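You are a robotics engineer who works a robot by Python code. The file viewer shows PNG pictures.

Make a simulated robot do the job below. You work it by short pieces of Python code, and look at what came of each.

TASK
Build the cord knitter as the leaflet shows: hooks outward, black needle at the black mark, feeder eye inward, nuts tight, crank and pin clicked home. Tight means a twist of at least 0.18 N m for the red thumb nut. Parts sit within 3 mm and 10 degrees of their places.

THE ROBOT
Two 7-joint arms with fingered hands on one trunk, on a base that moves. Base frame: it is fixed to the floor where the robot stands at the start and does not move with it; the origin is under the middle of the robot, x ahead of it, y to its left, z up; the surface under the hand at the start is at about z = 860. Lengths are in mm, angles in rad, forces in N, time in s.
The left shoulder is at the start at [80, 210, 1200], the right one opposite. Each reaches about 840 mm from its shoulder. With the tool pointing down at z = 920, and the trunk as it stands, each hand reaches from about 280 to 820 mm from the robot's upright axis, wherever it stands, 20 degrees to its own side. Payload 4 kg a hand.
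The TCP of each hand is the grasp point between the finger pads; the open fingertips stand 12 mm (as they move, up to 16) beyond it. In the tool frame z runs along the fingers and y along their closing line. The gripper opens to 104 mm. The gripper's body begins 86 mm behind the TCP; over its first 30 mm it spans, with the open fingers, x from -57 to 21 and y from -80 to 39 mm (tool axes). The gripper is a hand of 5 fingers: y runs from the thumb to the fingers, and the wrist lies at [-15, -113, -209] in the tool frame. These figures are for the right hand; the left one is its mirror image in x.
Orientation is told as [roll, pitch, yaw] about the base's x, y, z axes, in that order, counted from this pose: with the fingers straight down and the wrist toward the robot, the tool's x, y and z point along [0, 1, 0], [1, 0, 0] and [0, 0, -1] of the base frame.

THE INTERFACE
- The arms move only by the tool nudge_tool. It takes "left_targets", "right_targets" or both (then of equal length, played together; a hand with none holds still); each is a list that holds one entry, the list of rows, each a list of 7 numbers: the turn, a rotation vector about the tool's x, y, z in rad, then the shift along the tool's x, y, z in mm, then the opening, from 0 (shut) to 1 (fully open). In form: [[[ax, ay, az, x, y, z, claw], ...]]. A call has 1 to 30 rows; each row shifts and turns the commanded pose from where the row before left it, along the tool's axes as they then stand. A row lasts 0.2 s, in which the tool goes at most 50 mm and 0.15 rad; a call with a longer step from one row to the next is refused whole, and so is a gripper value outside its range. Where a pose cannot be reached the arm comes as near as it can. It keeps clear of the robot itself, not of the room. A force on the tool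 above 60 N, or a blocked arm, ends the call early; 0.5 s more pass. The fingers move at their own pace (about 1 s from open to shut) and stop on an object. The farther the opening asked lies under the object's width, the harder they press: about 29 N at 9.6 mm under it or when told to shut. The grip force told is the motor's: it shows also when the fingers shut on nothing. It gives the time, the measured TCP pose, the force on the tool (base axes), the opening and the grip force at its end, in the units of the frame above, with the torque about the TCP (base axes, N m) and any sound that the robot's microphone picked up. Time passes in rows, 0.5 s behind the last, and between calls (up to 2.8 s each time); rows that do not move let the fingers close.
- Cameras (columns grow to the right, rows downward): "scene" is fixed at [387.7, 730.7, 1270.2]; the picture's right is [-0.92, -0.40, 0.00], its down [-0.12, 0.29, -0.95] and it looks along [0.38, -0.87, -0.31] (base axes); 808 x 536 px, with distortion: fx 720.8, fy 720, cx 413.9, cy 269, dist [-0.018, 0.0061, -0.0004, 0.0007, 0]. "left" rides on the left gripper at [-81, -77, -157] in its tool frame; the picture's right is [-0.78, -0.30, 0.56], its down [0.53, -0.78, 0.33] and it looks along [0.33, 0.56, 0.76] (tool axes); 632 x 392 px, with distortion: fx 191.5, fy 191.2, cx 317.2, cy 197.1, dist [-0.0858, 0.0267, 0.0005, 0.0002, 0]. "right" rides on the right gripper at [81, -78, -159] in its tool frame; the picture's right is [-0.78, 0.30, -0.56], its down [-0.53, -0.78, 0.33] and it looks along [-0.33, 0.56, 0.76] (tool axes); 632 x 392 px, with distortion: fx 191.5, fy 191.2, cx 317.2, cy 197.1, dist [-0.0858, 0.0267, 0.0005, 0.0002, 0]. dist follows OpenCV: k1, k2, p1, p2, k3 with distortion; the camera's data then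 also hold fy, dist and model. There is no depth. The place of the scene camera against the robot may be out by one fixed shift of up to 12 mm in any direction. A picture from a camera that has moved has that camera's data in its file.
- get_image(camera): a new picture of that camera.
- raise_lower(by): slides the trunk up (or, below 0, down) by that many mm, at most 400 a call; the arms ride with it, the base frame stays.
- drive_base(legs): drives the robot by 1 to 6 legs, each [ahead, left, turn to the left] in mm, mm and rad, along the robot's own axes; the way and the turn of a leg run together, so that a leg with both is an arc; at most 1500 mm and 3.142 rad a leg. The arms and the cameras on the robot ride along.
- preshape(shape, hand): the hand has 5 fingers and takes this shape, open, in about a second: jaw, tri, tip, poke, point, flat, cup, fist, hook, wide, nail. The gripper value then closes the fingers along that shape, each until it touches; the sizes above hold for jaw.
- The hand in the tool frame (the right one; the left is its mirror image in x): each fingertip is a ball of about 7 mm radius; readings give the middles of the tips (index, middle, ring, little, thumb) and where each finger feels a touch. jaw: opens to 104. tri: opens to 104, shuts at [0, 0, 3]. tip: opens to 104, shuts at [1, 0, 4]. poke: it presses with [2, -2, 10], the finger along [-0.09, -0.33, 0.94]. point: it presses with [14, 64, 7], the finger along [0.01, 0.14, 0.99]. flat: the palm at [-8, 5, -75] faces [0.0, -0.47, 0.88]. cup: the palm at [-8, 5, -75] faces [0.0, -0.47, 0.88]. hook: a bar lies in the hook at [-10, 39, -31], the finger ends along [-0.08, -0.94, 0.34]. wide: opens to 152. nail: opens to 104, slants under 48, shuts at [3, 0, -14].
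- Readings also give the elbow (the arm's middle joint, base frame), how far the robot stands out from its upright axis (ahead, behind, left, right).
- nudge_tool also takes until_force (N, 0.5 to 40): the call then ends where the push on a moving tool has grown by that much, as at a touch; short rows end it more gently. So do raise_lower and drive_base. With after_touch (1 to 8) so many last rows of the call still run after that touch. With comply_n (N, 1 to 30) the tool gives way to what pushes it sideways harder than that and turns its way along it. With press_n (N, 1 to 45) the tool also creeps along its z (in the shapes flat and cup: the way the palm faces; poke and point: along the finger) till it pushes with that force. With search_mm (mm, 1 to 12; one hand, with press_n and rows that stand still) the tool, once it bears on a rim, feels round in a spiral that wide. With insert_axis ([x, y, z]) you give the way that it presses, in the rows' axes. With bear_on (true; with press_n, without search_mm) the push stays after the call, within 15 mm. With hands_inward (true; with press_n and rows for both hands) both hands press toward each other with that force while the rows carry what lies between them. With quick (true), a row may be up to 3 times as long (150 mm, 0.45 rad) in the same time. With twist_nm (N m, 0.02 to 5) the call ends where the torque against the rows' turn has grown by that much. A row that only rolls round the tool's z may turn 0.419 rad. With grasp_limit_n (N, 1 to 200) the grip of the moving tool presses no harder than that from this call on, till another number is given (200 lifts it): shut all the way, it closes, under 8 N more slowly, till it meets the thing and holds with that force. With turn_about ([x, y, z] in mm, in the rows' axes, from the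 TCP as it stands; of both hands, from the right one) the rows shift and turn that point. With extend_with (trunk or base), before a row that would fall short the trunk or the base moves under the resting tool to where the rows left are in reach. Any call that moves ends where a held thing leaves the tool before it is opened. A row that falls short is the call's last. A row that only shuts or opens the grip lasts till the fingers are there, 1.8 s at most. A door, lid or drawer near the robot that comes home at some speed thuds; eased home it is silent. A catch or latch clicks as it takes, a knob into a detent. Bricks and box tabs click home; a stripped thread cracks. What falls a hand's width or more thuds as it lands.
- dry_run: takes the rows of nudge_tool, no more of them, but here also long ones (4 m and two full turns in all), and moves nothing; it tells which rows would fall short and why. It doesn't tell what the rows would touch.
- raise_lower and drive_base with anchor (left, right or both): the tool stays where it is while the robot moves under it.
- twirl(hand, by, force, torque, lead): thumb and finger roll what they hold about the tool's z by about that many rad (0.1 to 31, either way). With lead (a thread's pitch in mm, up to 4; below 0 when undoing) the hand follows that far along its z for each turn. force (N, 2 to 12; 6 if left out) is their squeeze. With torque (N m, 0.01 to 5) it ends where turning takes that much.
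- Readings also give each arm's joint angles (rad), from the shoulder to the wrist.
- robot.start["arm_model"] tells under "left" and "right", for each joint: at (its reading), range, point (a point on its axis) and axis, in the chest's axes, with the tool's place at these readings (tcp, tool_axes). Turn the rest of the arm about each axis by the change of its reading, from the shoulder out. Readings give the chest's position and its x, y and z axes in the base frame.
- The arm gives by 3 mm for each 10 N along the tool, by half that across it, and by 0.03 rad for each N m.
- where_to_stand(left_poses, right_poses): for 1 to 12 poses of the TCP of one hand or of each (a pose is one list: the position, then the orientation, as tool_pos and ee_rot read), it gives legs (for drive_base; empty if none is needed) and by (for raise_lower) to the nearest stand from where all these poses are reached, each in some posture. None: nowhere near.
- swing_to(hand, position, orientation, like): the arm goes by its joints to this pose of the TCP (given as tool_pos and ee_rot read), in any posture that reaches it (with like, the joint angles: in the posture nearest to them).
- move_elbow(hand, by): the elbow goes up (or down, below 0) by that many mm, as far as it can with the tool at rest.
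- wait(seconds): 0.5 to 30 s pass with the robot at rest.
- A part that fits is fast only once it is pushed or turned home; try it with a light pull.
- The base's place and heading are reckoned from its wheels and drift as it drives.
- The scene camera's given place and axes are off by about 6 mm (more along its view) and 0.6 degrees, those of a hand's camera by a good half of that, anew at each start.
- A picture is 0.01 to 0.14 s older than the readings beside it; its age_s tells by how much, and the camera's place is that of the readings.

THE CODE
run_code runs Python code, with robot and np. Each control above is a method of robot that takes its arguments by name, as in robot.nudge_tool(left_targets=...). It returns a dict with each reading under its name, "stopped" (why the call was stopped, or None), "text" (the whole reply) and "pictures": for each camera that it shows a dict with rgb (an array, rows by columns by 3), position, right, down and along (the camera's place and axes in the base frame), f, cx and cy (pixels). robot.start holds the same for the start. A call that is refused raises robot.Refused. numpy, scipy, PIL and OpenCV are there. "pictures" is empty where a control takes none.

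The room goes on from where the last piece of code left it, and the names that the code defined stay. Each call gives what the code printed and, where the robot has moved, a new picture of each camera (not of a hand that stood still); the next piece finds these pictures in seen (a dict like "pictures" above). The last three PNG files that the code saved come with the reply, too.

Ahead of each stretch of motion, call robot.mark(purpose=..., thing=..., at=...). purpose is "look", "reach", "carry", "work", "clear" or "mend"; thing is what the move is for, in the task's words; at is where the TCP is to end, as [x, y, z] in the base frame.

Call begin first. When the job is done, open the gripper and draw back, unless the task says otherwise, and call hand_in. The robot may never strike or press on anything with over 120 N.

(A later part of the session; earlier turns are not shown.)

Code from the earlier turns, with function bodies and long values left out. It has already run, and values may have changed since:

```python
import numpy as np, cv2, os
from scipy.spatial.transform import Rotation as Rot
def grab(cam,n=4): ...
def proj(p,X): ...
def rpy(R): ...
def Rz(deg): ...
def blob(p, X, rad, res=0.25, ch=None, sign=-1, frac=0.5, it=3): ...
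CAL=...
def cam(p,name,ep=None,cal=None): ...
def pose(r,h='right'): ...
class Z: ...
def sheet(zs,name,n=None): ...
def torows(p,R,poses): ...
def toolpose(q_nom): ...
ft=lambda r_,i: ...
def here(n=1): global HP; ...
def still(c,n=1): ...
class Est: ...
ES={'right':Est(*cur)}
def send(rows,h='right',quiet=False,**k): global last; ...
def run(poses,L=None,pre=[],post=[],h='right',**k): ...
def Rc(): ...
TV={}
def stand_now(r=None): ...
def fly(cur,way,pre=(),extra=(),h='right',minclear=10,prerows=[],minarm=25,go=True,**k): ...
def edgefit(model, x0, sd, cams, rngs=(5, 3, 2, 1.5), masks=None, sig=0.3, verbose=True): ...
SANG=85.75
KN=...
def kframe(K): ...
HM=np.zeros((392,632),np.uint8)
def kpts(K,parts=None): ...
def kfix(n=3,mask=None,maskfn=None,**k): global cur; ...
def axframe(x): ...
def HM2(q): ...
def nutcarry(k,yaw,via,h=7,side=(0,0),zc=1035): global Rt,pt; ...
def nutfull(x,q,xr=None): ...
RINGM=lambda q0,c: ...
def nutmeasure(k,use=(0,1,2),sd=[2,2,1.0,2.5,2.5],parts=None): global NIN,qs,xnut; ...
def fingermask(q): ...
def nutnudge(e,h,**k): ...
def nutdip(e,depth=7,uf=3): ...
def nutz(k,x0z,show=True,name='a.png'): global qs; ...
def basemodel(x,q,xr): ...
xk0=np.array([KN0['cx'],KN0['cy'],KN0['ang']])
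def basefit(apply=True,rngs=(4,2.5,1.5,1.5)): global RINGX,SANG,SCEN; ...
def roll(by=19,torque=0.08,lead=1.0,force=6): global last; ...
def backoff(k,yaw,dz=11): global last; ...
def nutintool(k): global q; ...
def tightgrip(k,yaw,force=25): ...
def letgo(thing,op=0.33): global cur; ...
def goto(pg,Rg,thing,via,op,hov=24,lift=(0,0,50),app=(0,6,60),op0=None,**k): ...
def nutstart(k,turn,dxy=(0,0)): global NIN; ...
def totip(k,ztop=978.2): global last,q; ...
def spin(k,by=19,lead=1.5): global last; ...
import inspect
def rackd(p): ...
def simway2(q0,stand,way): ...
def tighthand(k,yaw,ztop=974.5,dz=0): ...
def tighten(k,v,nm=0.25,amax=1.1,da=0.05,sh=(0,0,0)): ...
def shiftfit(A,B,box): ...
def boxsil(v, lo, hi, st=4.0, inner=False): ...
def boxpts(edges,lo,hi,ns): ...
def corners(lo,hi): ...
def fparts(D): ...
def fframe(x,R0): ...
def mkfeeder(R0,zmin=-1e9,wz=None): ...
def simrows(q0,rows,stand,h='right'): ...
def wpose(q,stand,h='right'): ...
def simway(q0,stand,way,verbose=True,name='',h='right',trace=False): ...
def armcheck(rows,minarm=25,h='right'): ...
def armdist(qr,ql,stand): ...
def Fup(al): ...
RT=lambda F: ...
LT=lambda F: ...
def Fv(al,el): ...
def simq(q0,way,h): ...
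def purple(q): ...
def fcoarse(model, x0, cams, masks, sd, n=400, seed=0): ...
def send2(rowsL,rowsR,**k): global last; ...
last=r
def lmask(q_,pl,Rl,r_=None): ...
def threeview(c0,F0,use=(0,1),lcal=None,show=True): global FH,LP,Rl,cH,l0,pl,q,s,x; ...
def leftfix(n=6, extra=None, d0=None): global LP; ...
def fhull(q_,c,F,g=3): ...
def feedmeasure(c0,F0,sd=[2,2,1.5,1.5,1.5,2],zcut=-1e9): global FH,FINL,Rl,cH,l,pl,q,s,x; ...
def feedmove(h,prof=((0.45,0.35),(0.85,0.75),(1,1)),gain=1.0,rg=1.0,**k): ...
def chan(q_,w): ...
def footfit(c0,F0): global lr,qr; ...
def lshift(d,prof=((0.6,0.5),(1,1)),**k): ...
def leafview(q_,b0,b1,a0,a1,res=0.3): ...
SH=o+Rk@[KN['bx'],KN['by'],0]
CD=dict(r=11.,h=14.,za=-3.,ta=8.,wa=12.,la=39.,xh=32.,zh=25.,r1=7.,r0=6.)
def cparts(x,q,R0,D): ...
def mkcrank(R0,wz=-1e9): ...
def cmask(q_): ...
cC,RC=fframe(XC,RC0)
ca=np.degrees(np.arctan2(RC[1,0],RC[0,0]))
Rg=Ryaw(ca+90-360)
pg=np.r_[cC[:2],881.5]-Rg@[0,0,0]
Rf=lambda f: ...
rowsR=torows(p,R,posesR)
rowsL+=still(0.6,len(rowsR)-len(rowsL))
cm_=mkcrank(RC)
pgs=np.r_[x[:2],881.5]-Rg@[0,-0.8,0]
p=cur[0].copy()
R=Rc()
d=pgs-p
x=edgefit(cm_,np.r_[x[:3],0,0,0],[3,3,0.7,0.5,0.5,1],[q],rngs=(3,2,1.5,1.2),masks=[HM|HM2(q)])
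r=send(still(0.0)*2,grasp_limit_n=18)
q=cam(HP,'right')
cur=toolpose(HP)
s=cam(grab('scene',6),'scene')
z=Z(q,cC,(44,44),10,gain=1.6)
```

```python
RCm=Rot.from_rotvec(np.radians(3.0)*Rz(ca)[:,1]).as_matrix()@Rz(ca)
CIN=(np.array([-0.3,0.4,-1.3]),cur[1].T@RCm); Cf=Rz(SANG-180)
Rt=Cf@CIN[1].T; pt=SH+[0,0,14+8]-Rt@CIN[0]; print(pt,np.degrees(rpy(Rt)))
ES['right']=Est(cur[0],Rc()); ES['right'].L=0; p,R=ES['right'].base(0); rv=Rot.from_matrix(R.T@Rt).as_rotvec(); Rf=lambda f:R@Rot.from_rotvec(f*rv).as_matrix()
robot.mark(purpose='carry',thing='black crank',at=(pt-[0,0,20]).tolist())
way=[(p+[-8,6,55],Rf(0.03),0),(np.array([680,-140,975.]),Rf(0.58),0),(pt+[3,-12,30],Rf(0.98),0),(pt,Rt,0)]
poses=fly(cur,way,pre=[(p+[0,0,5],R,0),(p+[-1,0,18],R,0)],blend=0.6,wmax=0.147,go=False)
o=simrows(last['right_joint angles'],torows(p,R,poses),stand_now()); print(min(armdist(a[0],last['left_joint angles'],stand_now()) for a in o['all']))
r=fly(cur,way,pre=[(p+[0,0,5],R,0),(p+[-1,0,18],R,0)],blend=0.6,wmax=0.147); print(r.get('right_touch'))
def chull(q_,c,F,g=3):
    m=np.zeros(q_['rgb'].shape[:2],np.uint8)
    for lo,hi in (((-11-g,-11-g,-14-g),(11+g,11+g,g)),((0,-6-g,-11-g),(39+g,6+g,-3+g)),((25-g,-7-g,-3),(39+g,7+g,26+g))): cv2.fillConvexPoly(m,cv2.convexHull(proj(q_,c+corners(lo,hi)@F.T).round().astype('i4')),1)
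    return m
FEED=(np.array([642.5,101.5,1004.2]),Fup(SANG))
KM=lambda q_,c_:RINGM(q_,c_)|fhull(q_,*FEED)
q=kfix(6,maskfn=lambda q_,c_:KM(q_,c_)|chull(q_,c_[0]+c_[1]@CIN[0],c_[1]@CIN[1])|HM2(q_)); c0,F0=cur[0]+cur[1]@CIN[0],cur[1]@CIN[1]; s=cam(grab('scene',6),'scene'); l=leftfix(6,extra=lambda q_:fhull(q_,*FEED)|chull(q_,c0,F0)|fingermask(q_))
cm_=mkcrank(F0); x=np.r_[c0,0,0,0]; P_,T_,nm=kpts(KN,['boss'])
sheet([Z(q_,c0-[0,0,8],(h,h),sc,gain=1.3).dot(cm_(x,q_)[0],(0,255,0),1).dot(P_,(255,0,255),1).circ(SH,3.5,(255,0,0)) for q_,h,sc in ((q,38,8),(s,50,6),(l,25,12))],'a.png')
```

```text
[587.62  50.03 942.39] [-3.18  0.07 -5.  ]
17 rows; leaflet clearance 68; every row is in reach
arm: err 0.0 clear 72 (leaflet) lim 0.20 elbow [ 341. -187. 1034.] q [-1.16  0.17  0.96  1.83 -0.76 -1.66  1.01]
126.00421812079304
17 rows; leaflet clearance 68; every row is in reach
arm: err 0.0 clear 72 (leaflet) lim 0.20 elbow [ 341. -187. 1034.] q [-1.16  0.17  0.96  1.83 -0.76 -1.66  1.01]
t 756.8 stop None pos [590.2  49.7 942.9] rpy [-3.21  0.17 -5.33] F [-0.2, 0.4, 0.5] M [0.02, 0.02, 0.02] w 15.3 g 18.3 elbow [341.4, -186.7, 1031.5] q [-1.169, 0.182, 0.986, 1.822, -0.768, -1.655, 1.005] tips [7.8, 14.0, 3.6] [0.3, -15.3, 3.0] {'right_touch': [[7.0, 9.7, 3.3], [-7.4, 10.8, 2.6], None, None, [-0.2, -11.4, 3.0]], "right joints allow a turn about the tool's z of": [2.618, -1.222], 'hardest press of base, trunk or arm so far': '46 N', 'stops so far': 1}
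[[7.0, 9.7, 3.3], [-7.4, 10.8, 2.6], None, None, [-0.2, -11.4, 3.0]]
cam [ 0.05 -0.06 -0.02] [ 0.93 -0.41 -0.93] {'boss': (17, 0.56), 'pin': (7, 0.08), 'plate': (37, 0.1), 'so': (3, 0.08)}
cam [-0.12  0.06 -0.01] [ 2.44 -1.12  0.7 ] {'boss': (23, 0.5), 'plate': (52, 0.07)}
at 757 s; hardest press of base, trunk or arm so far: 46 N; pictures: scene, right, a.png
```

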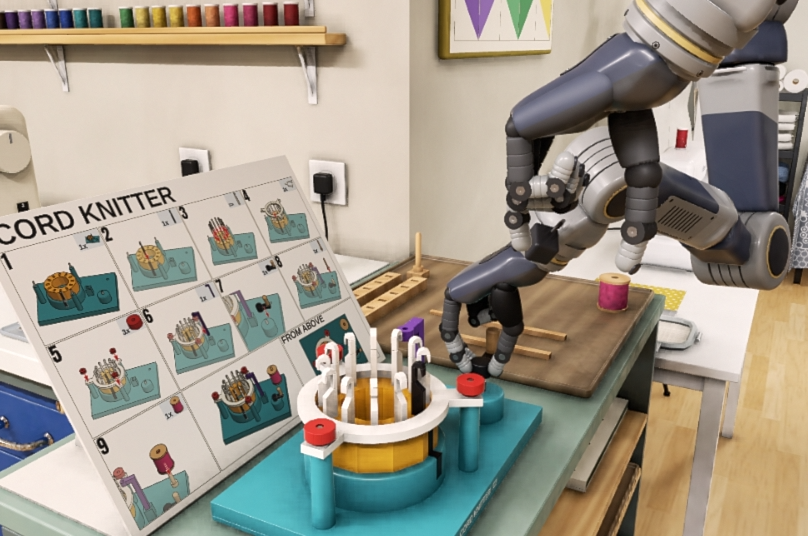

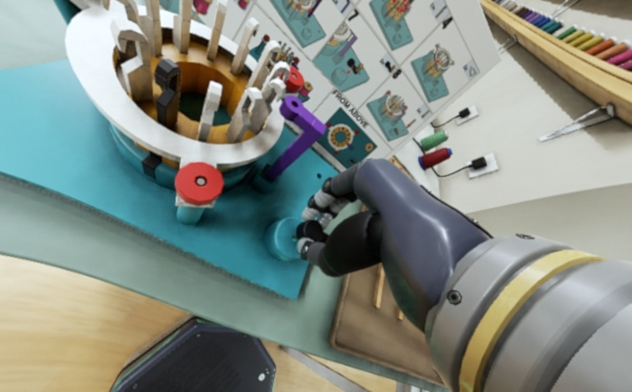

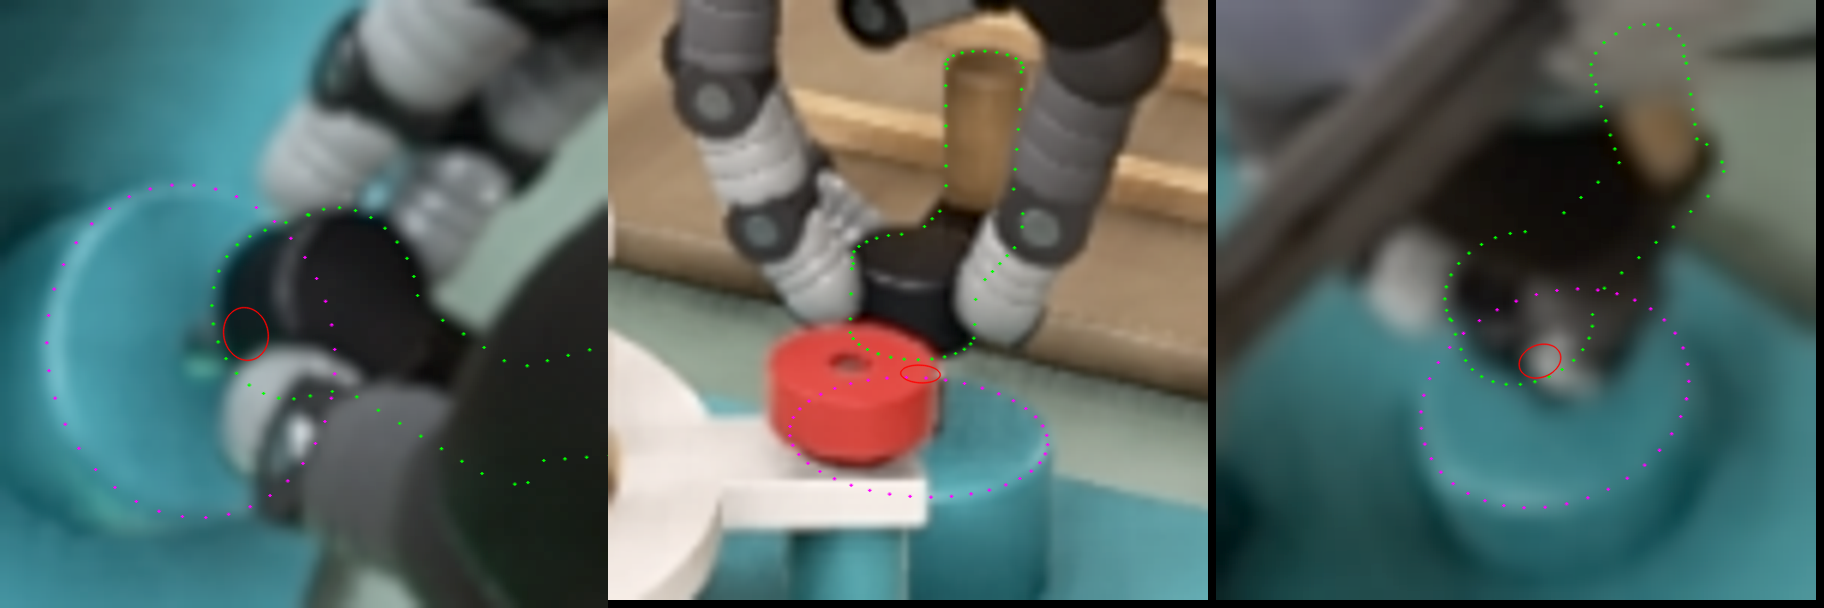

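```python
K0=dict(KN); K0.update(cx=xk0[0],cy=xk0[1],ang=xk0[2]); o0,R0k=kframe(K0); sl=R0k.T@(CAL['L']['shaft']-o0); print('shaft local',sl,KN['bx'],KN['by'],'pinhole local',R0k.T@(CAL['L']['pinhole']-o0))
k1=TV['k1end']; u=blob(k1,SH,2.5,it=5) if False else None
def redm(q_):
    a=q_['rgb'].astype(int); return cv2.dilate(((a[...,0]>a[...,1]*1.7)&(a[...,0]>110)).astype('u1'),np.ones((3,3),'u1'))
def crankmeasure(c0,F0,sd=[2,2,1.5,2.5,2.5,2.5],refix=True):
    global q,s,x,cC,FC,CIN
    if refix: q=kfix(8,maskfn=lambda q_,c_:KM(q_,c_)|chull(q_,c0,F0)|HM2(q_)); s=cam(grab('scene',8),'scene')
    m=mkcrank(F0); x=edgefit(m,np.r_[c0,0,0,0],sd,[q,s],rngs=(2.5,1.5,1.2),masks=[HM|fmask3(q),fmask3(s)|redm(s)]); cC,FC=fframe(x,F0); CIN=(cur[1].T@(cC-cur[0]),cur[1].T@FC)
    e=cC-CD['h']*FC[:,2]-SH; err=np.degrees(Rot.from_matrix(FC@Cf.T).as_rotvec()); print('bore - shaft top',e,'turn off',err,'top',cC,'in tool',CIN[0])
    P_,T_,nm=kpts(KN,['boss']); sheet([Z(q_,c0-[0,0,4],(h,h),sc,gain=1.4).dot(m(x,q_)[0],(0,255,0),1).dot(P_,(255,0,255),1).circ(SH,3.5,(255,0,0)).circ(cC-CD['h']*FC[:,2],3.5,(255,255,0),FC) for q_,h,sc in ((q,34,12),(s,41,10))],'a.png'); return e,err
def fmask3(q_):
    # only the parts of the fingers that stand in front of the held thing
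    m=np.zeros(q_['rgb'].shape[:2],np.uint8); t=np.linspace(0,2*np.pi,14,endpoint=False)[:,None]; ch_=[]
    for i in ((0,1) if last['right_shape']=='tri' else (0,)): ti=ft(last,i); ch_+=[(ti,ti+[0,14,-16],6.0,8.5)]
    tt=ft(last,4); ch_+=[(tt,tt+[0,-11,-26],8,11.5),(tt+[0,-11,-26],tt+[0,-13,-65],11.5,15)]
    for a,b,ra_,rb_ in ch_:
        U=[]
        for X,r_ in((a,ra_),(b,rb_)):
            X=cur[0]+cur[1]@X; d=X-q_['position']; d/=np.linalg.norm(d); e=np.cross(d,[0.1,0.2,1]); e/=np.linalg.norm(e); U.append(proj(q_,X+r_*(np.cos(t)*e+np.sin(t)*np.cross(d,e))))
        cv2.fillConvexPoly(m,cv2.convexHull(np.vstack(U).round().astype('i4')),1)
    return m
e,err=crankmeasure(c0,F0)
o,Rk=kframe(KN); SH2=o+Rk@sl; print(SH,SH2)
sheet([Z(k1,SH-[0,0,5],(12,12),24).circ(SH,3.5,(255,0,0)).circ(SH2,3.5,(0,255,0)).circ(SH-[0,0,12.2],3.5,(255,0,0)),Z(s,SH-[0,0,5],(12,12),24).circ(SH,3.5,(255,0,0)).circ(SH2,3.5,(0,255,0)).circ(SH-[0,0,12.2],3.5,(255,0,0)),Z(q,SH-[0,0,5],(12,12),24,gain=1.5).circ(SH,3.5,(255,0,0)).circ(SH2,3.5,(0,255,0)).circ(SH-[0,0,12.2],3.5,(255,0,0))],'b.png')
```

```text
shaft local [-144.94   49.84  921.84] -144.23793993684222 49.640757058862405 pinhole local [-157.94  -70.25  883.01]
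cam [ 0.05 -0.06 -0.02] [ 0.94 -0.39 -0.98] {'boss': (16, 0.56), 'pin': (7, 0.08), 'plate': (36, 0.1), 'so': (3, 0.12)}
fit [589.76  49.13 943.32  -0.76  -3.24   2.06] bloom [-0.   -0.21] med res [(None, 0), (0.18, 20)]
bore - shaft top [ 2.54 -0.84  7.65] turn off [-0.85 -3.2   1.83] top [589.76  49.13 943.32] in tool [-0.42  0.21 -1.3 ]
[588.    49.77 921.7 ] [587.75  49.09 921.84]
at 757 s; hardest press of base, trunk or arm so far: 46 N; pictures: a.png, b.png
```

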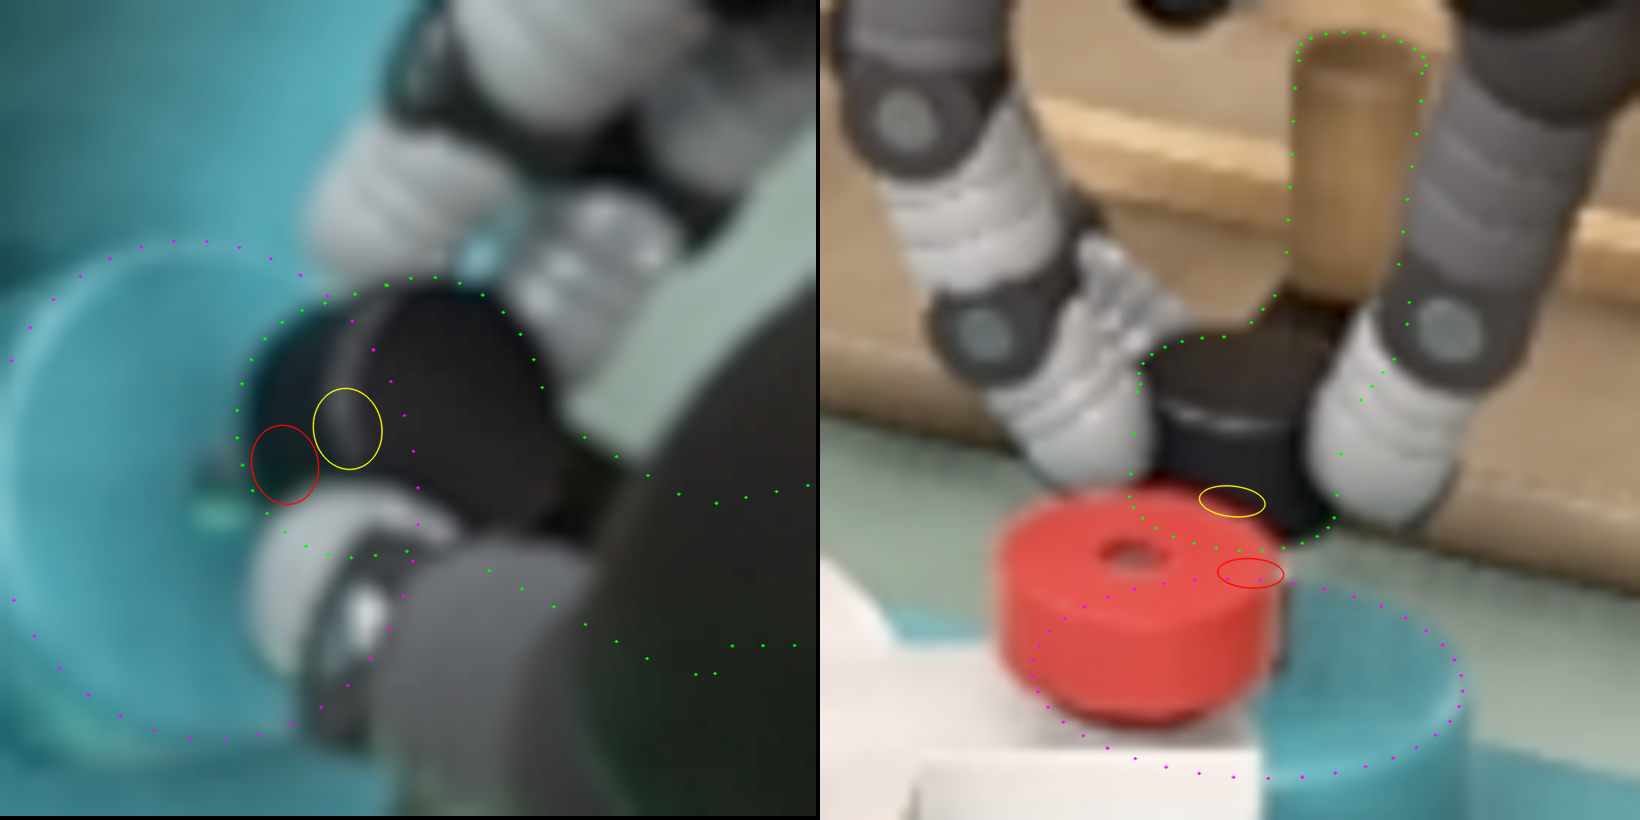

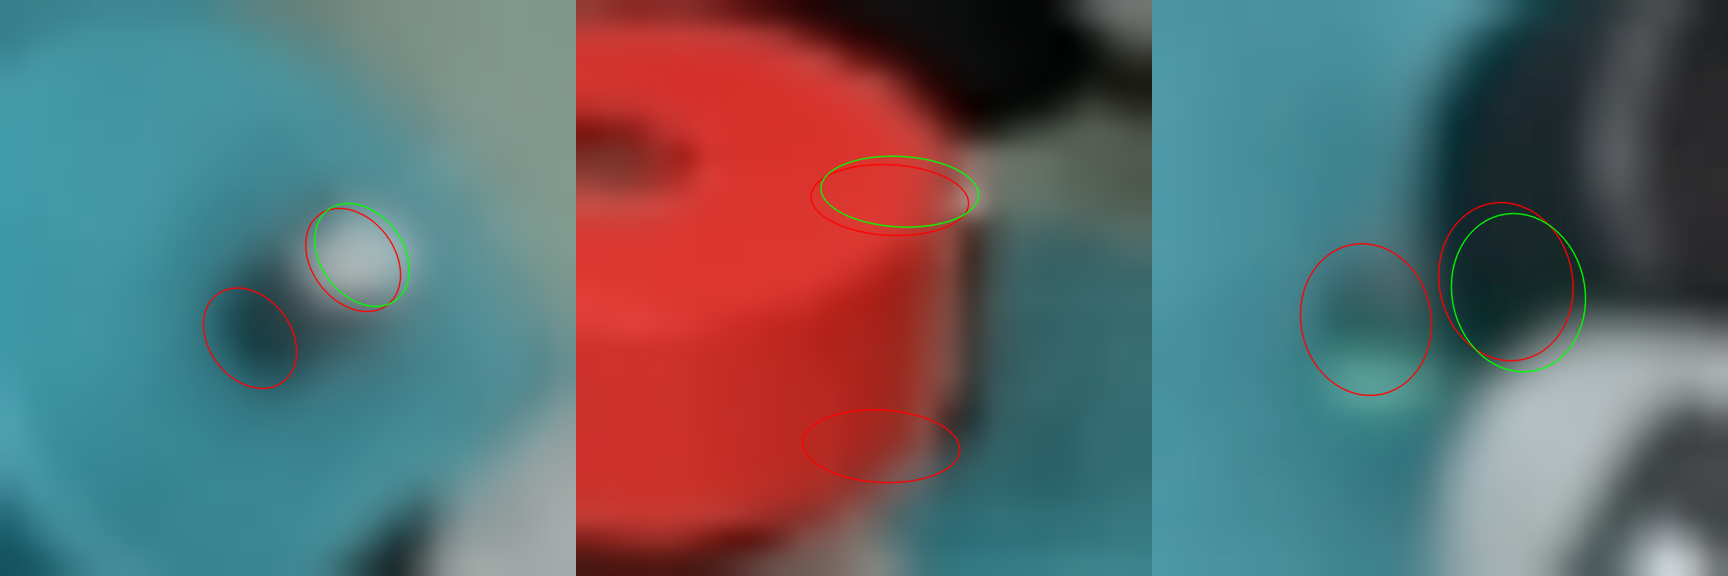

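```python
SH=SH2.copy(); KN['shx'],KN['shy']=sl[0],sl[1]
HMb=HM.copy(); u0=proj(q,cur[0])[0]; print(u0); HMb[:,:int(u0[0])+13]=0
src=inspect.getsource(crankmeasure).replace("masks=[HM|fmask3(q)","masks=[HMb|fmask3(q)"); exec(src)
e,err=crankmeasure(c0,F0,sd=[2,2,1.5,2,2,2],refix=False)
```

```text
[310.88 230.89]
fit [590.42  48.47 942.75  -1.37  -2.77   1.  ] bloom [-0.05 -0.2 ] med res [(0.06, 11), (0.2, 18)]
bore - shaft top [ 3.34 -0.97  6.93] turn off [-1.46 -2.72  0.76] top [590.42  48.47 942.75] in tool [-0.98  0.93 -0.69]
at 757 s; hardest press of base, trunk or arm so far: 46 N; pictures: a.png
```

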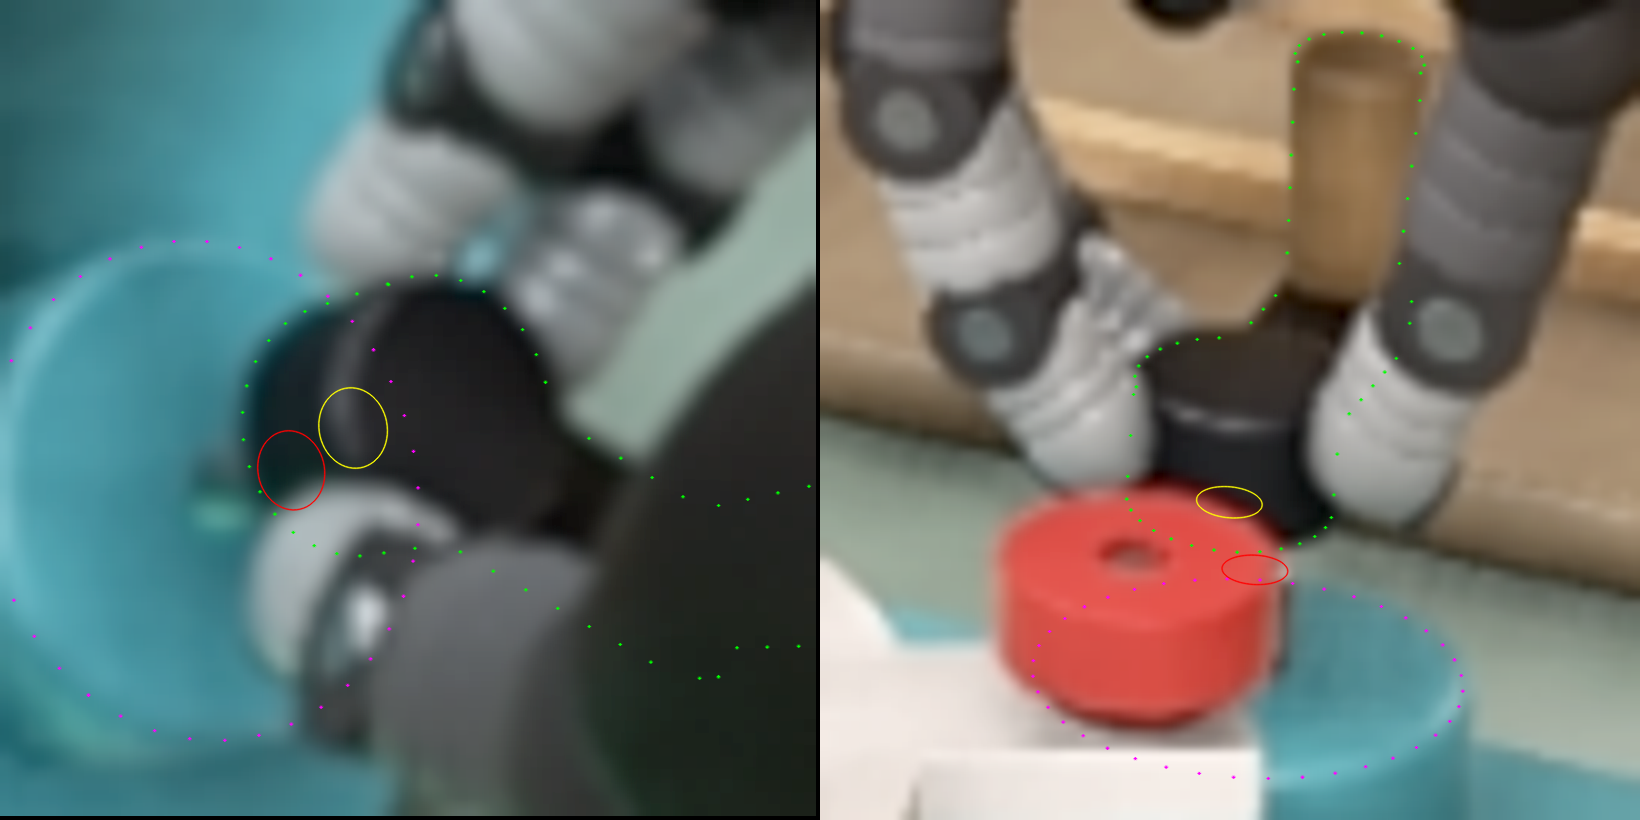

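```python
def crankmove(h,rg=1.0,prof=((0.45,0.35),(0.85,0.75),(1,1)),**k):
    R=Rc(); p=cur[0]; b=cC-CD['h']*FC[:,2]; dR=Rot.from_matrix(Cf@FC.T).as_rotvec()*rg; d=SH+[0,0,h]-b; poses=[]
    for a,bz in prof:
        Q=Rot.from_rotvec(a*dR).as_matrix(); poses.append((b+[a*d[0],a*d[1],bz*d[2]]+Q@(p-b),Q@R,0.0))
    ES['right']=Est(p,R); ES['right'].L=0; r=send(torows(p,R,poses),**k); print(r.get('right_touch')); Q=Rot.from_rotvec(dR).as_matrix()
    return poses[-1][0]+Q@(cC-p),Q@FC
c0,F0=crankmove(2.5,rg=0.9)
q=kfix(8,maskfn=lambda q_,c_:KM(q_,c_)|chull(q_,c0,F0)|HM2(q_)); s=cam(grab('scene',8),'scene')
e,err=crankmeasure(cur[0]+cur[1]@CIN[0],cur[1]@CIN[1],sd=[1.5,1.5,1,1.5,1.5,1.5],refix=False)
```

```text
t 757.6 stop None pos [587.1  50.3 938.6] rpy [-2.06  2.35 -5.73] F [-0.6, 0.5, -0.4] M [0.04, 0.05, 0.02] w 15.3 g 17.6 elbow [340.2, -186.0, 1032.0] q [-1.164, 0.178, 0.998, 1.827, -0.721, -1.656, 1.014] tips [7.8, 14.0, 3.6] [0.3, -15.3, 3.0] {'right_touch': [[6.3, 9.4, 2.8], [-6.8, 11.3, 2.8], None, None, [-0.2, -10.9, 2.4]], "right joints allow a turn about the tool's z of": [2.618, -2.269], 'hardest press of base, trunk or arm so far': '46 N', 'stops so far': 1}
[[6.3, 9.4, 2.8], [-6.8, 11.3, 2.8], None, None, [-0.2, -10.9, 2.4]]
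cam [ 0.04 -0.07 -0.03] [ 0.2   0.17 -0.33] {'boss': (16, 0.36), 'pin': (9, 0.13), 'plate': (37, 0.09), 'so': (3, 0.6)}
fit [587.31  49.35 938.62   0.27  -0.3    0.34] bloom [-0.1  -0.22] med res [(0.07, 13), (0.26, 21)]
bore - shaft top [-0.2   0.35  2.78] turn off [ 0.32 -0.99  0.61] top [587.31  49.35 938.62] in tool [-0.98  0.79 -0.91]
at 758 s; hardest press of base, trunk or arm so far: 46 N; pictures: scene, right, a.png
```

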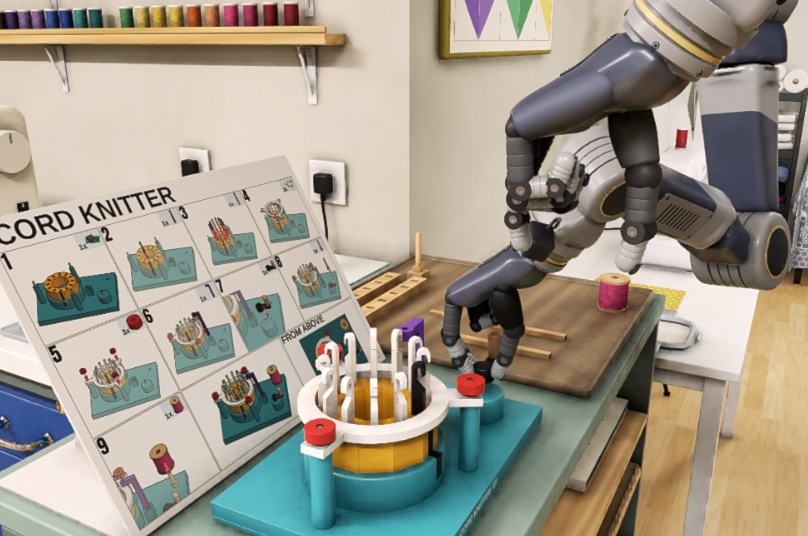

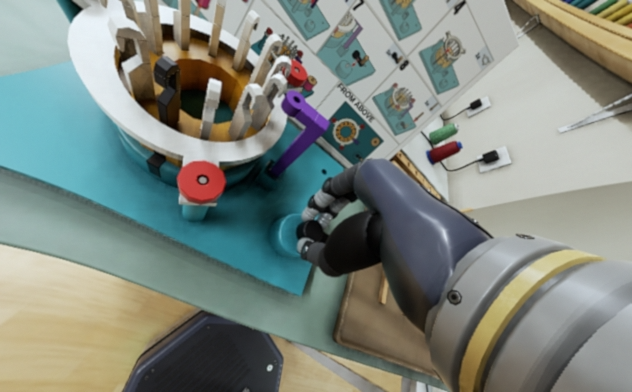

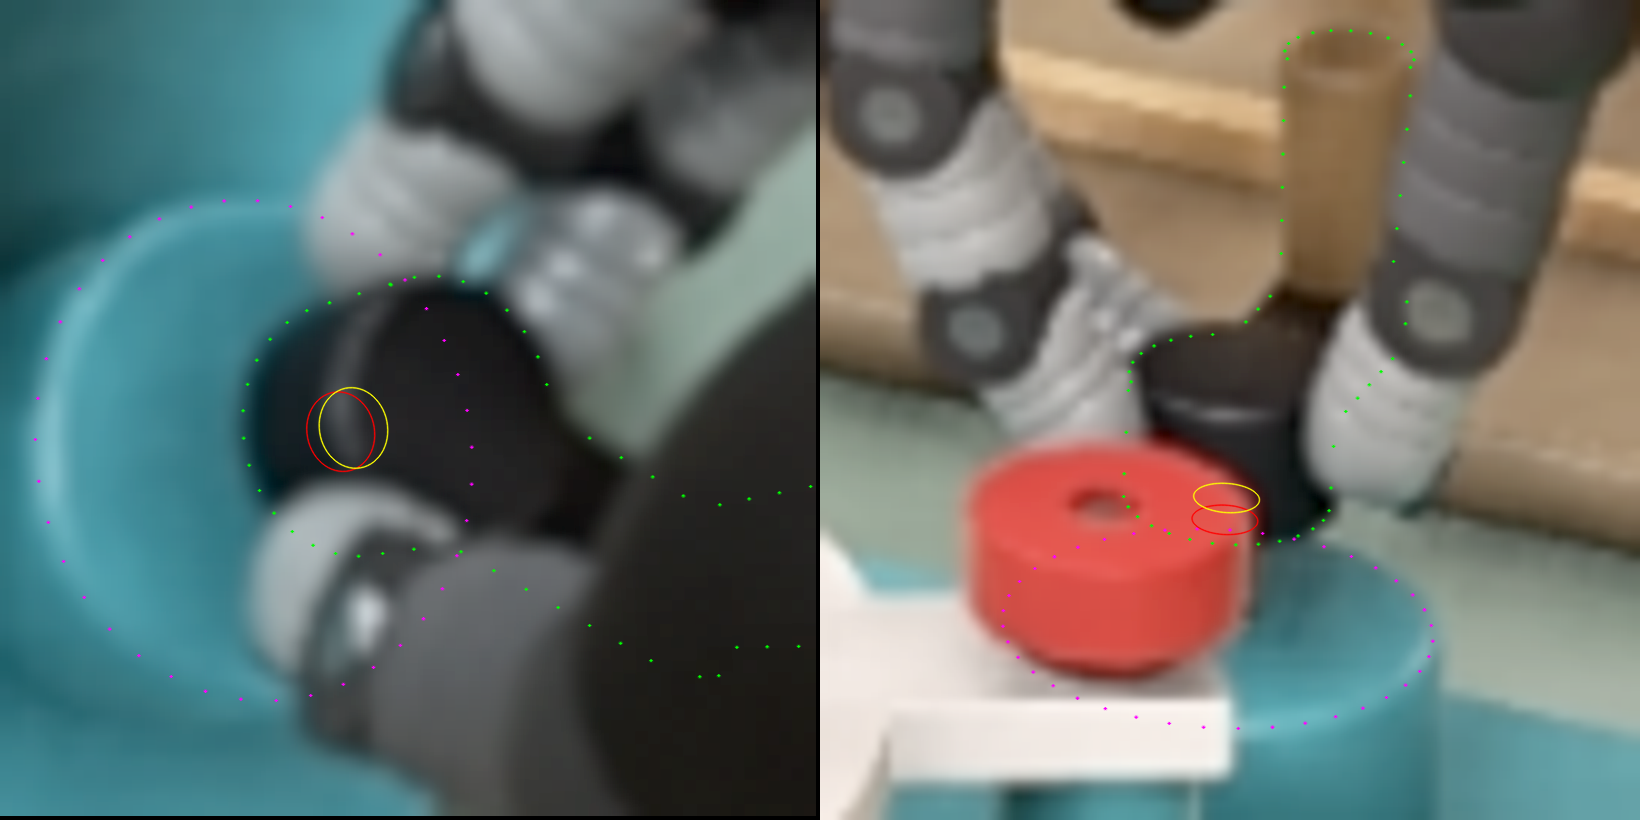

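```python
robot.mark(purpose='work',thing='black crank',at=(cur[0]-[0,0,15]).tolist())
p,R=cur[0],Rc(); ES['right']=Est(p,R); ES['right'].L=0; z0=p[2]
r=send(torows(p,R,[(p+[0.3,-0.35,-z],R,0) for z in (1.2,2.6,4.5,7,10,12.5,14.5)]),until_force=3); print(r.get('right_touch'),r.get('sound'))
q=kfix(8,maskfn=lambda q_,c_:KM(q_,c_)|chull(q_,c_[0]+c_[1]@CIN[0],c_[1]@CIN[1])|HM2(q_)); s=cam(grab('scene',8),'scene'); print('down',z0-cur[0][2])
e,err=crankmeasure(cur[0]+cur[1]@CIN[0],cur[1]@CIN[1],sd=[1.5,1.5,1,2,2,1.5],refix=False)
```

```text
t 759.5 stop stopped in row 7 (right hand): the force on the tool changed by as much as was asked; the commanded pose now lies on the row's line, as far along as the tool got pos [586.7  50.9 929.6] rpy [-1.89  2.06 -5.61] F [2.7, 2.4, -0.2] M [0.0, -0.04, -0.01] w 15.6 g 18.0 elbow [342.3, -195.1, 1029.7] q [-1.176, 0.148, 0.995, 1.812, -0.7, -1.641, 1.051] tips [7.8, 14.0, 3.6] [0.3, -15.3, 3.0] {'right_touch': [[6.1, 10.7, 2.5], [-7.6, 10.8, 2.2], None, None, [-1.4, -10.1, 2.2]], "right joints allow a turn about the tool's z of": [2.618, -2.269], 'hardest press of base, trunk or arm so far': '46 N', 'stops so far': 1, 'stopped in row 7 (right hand)': "the force on the tool changed by as much as was asked; the commanded pose now lies on the row's line, as far along as the tool got"}
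[[6.1, 10.7, 2.5], [-7.6, 10.8, 2.2], None, None, [-1.4, -10.1, 2.2]] None
cam [ 0.11 -0.03 -0.05] [ 0.86  0.29 -0.5 ] {'boss': (14, 0.62), 'pin': (9, 0.06), 'plate': (34, 0.1), 'so': (5, 0.52)}
down 9.512817526760614
fit [587.13  49.37 928.8   -0.24  -1.7   -0.53] bloom [-0.07 -0.04] med res [(0.11, 12), (0.22, 19)]
bore - shaft top [ 0.08  0.29 -7.03] turn off [-0.   -2.83  0.1 ] top [587.13  49.37 928.8 ] in tool [-0.9   1.14 -0.61]
at 760 s; hardest press of base, trunk or arm so far: 46 N; pictures: scene, right, a.png
```

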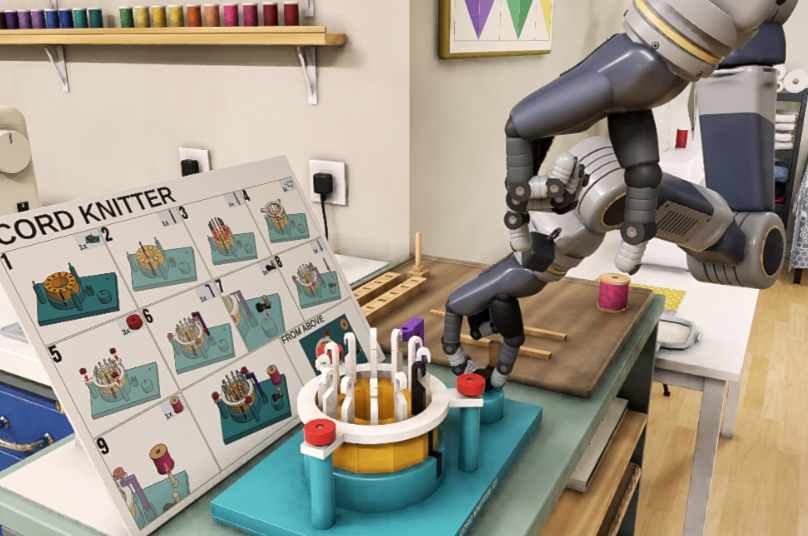

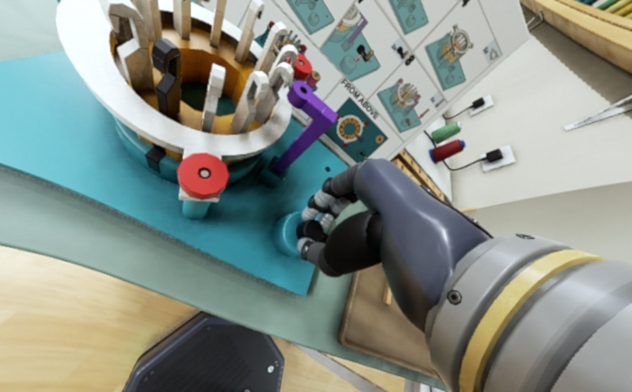

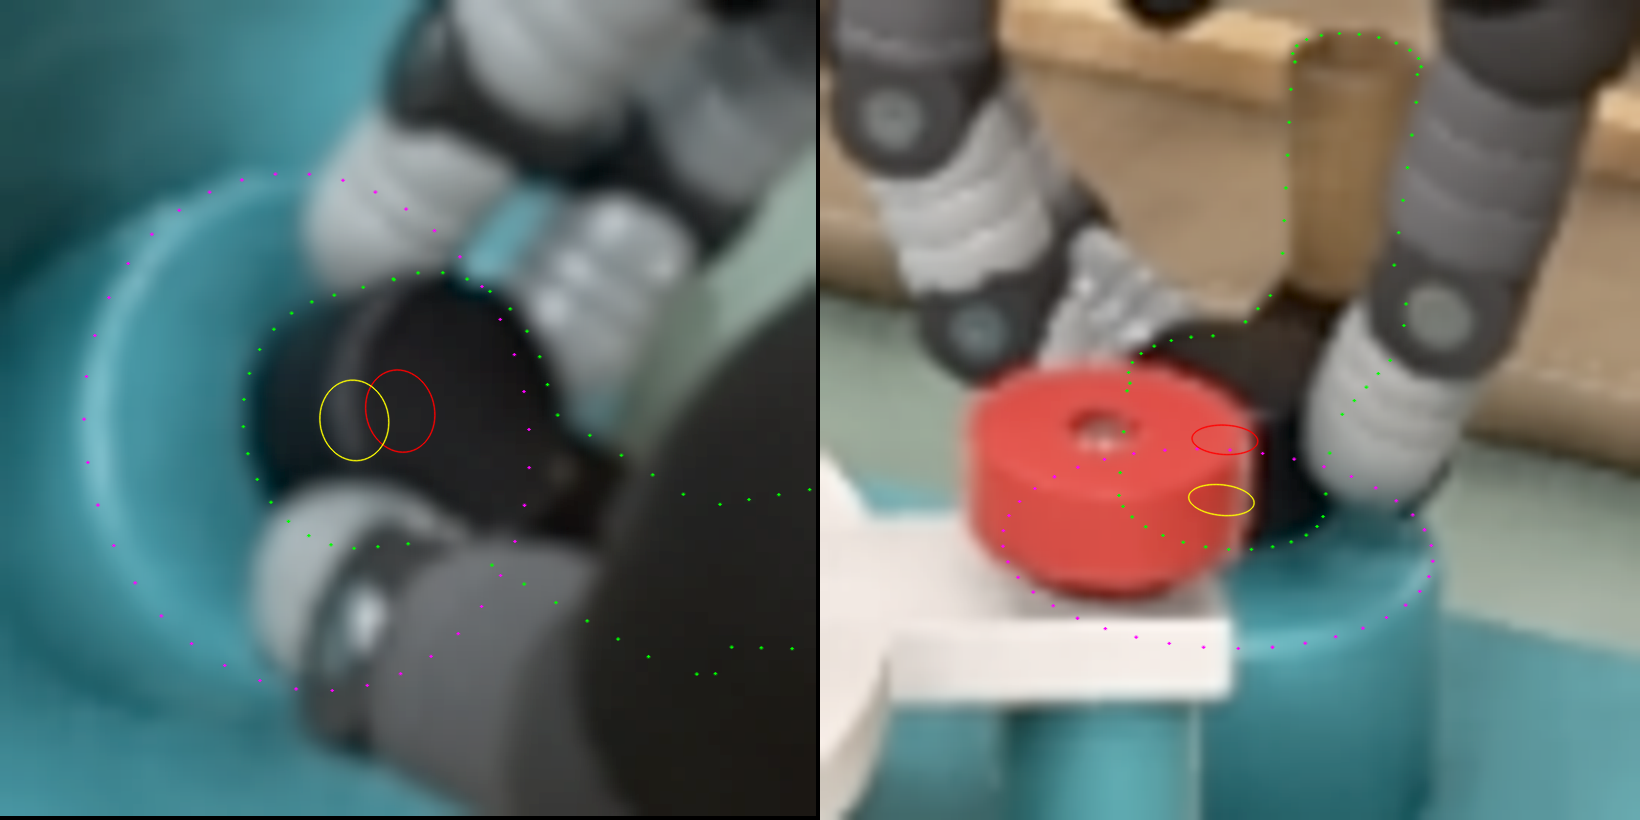

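```python
p,R=cur[0],Rc(); ES['right']=Est(p,R); ES['right'].L=0; z0=p[2]
r=send(torows(p,R,[(p+[0.7*min(1,z/2),0.6*min(1,z/2),-z],R,0) for z in (1.5,3,4.5,6,7.5,9,10.5,12,13.5)]),until_force=20,grasp_limit_n=25); print(r.get('right_touch'),r['right_fingertips']); print(r['text'].split('stops so far')[1])
q=kfix(8,maskfn=lambda q_,c_:KM(q_,c_)|chull(q_,c_[0]+c_[1]@CIN[0],c_[1]@CIN[1])|HM2(q_)); s=cam(grab('scene',8),'scene'); print('down',z0-cur[0][2])
e,err=crankmeasure(np.r_[SH[:2]+[-0.4,0.2],924.5],Rot.from_rotvec(np.radians([0,-1.5,0])).as_matrix()@Cf,sd=[0.7,0.7,2,1.5,1.5,1.5],refix=False)
```

```text
t 761.5 stop None pos [587.8  51.7 920.9] rpy [-1.89  1.95 -5.56] F [3.3, 2.5, 13.6] M [-0.09, -0.13, 0.02] w 16.1 g 25.3 elbow [344.5, -195.4, 1030.7] q [-1.173, 0.141, 0.993, 1.787, -0.695, -1.618, 1.066] tips [7.6, 12.6, 3.1] [0.2, -15.0, 1.8] {'right_touch': [[7.2, 9.8, 2.9], [-14.1, 9.0, 5.5], None, None, [-1.0, -11.4, 1.7]], "right joints allow a turn about the tool's z of": [2.618, -2.269], 'heard': 'snap', 'hardest press of base, trunk or arm so far': '46 N', 'stops so far': 1}
[[7.2, 9.8, 2.9], [-14.1, 9.0, 5.5], None, None, [-1.0, -11.4, 1.7]] [[7.6, 12.6, 3.1], [-13.5, 12.3, 1.7], [-25.2, -3.7, -66.7], [-37.0, -6.2, -71.3], [0.2, -15.0, 1.8]]
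: 1
cam [ 0.04  0.05 -0.06] [ 0.64 -0.29  0.15] {'boss': (11, 0.67), 'pin': (7, 0.1), 'plate': (34, 0.11), 'so': (6, 0.37)}
down 6.605243575449549
fit [587.6   49.84 924.81  -0.74   0.15  -0.4 ] bloom [-0.2  -0.08] med res [(0.1, 12), (0.1, 20)]
bore - shaft top [  0.18   0.57 -11.03] turn off [-0.74 -1.35 -0.39] top [587.6   49.84 924.81] in tool [-1.79  0.32 -3.16]
at 762 s; hardest press of base, trunk or arm so far: 46 N; pictures: scene, right, a.png
```

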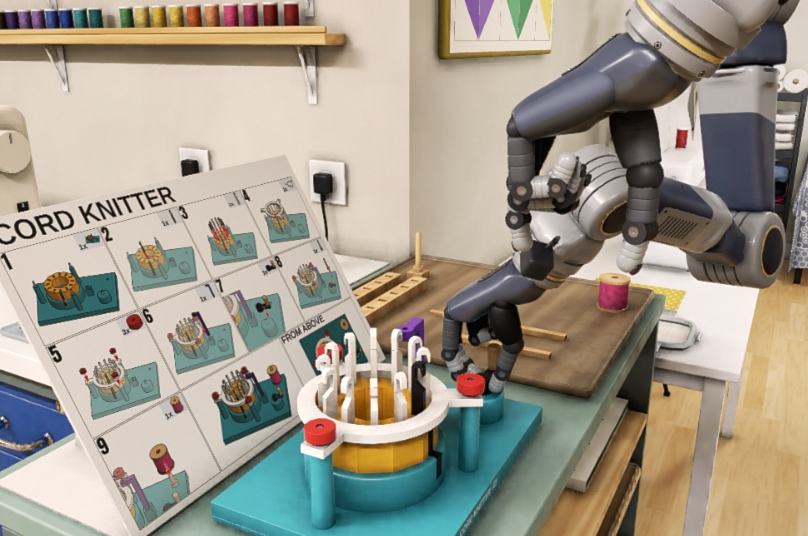

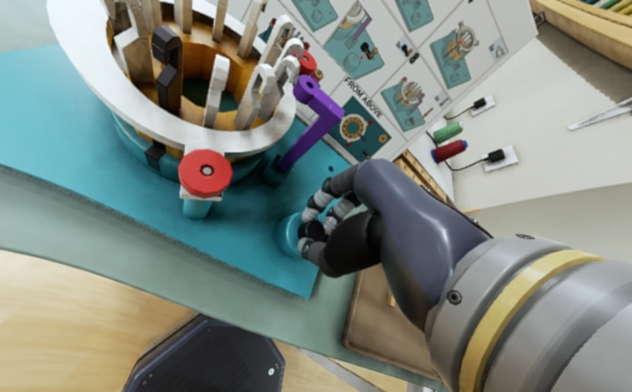

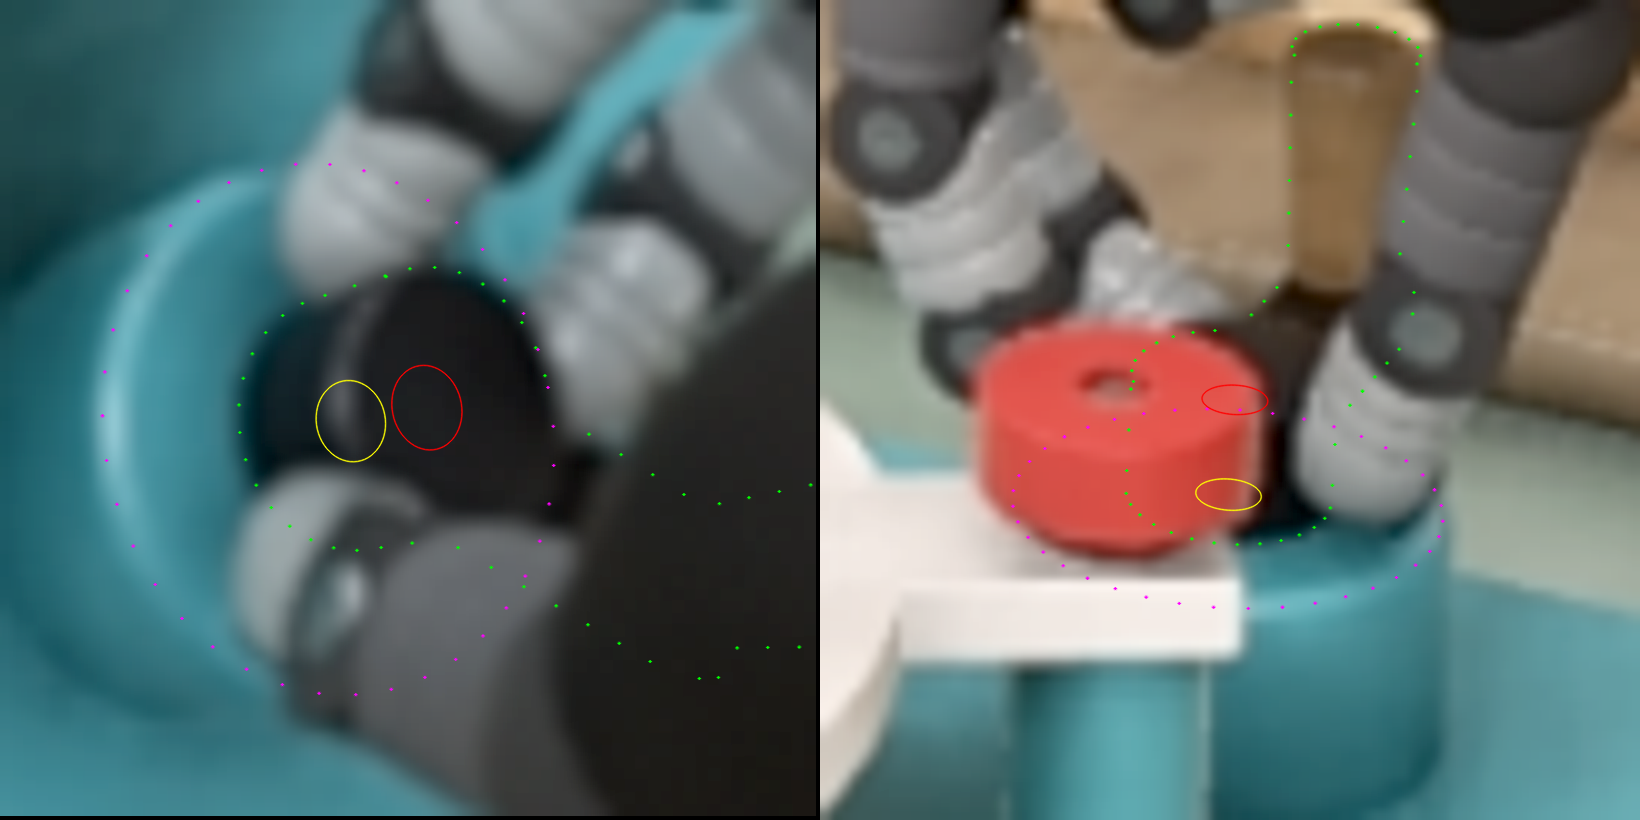

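```python
p,R=cur[0],Rc()
r=send(torows(p,R,[(p+[0.3*z/5,0.2*z/5,z],R,0) for z in (2,4,5.2)])+still(0.0,2),quiet=True); F=r['right_mean force']; print(F,r['right_tool_pos'])
uf=float(np.clip(F[2]+2.5,1,10))
r=send(torows(p,R,[(p+[0,0,0.5*(i+1)],R,0) for i in range(10)]),until_force=uf); print(r.get('right_touch'),r.get('heard'))
q=kfix(6,maskfn=lambda q_,c_:KM(q_,c_)|chull(q_,cC,FC)|HM2(q_)); s=cam(grab('scene',8),'scene')
e,err=crankmeasure(cC,FC,sd=[0.7,0.7,2,1.5,1.5,1.5],refix=False)
```

```text
[0.48, -4.83, 2.61] [589.3, 47.0, 921.9]
t 765.1 stop stopped in row 8 (right hand): the force on the tool changed by as much as was asked; the commanded pose now lies on the row's line, as far along as the tool got pos [587.1  43.1 922.1] rpy [-2.64  2.64 -5.9 ] F [-7.3, -12.7, 5.7] M [0.0, 0.02, 0.11] w 11.9 g 25.0 elbow [347.8, -196.6, 1028.0] q [-1.166, 0.133, 0.995, 1.799, -0.681, -1.637, 1.051] tips [8.1, 16.5, 3.4] [2.5, -14.7, 2.9] {'right_touch': [[8.4, 12.1, 4.1], [-4.0, 3.1, 2.1], None, None, [4.1, -10.9, 3.3]], "right joints allow a turn about the tool's z of": [2.618, -2.269], 'heard': 'pop', 'hardest press of base, trunk or arm so far': '46 N', 'stops so far': 1, 'stopped in row 8 (right hand)': "the force on the tool changed by as much as was asked; the commanded pose now lies on the row's line, as far along as the tool got"}
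[[8.4, 12.1, 4.1], [-4.0, 3.1, 2.1], None, None, [4.1, -10.9, 3.3]] pop
cam [ 0.04 -0.01 -0.12] [0.03 0.24 0.43] {'boss': (14, 0.71), 'plate': (34, 0.05), 'so': (6, 0.33)}
fit [587.75  50.19 925.44   0.71   0.57   0.63] bloom [-0.27 -0.07] med res [(0.07, 17), (0.22, 12)]
bore - shaft top [  0.2   1.1 -10.4] turn off [-0.03 -0.79  0.23] top [587.75  50.19 925.44] in tool [ 7.55 -0.03 -2.98]
at 765 s; hardest press of base, trunk or arm so far: 46 N; pictures: scene, right, a.png
```

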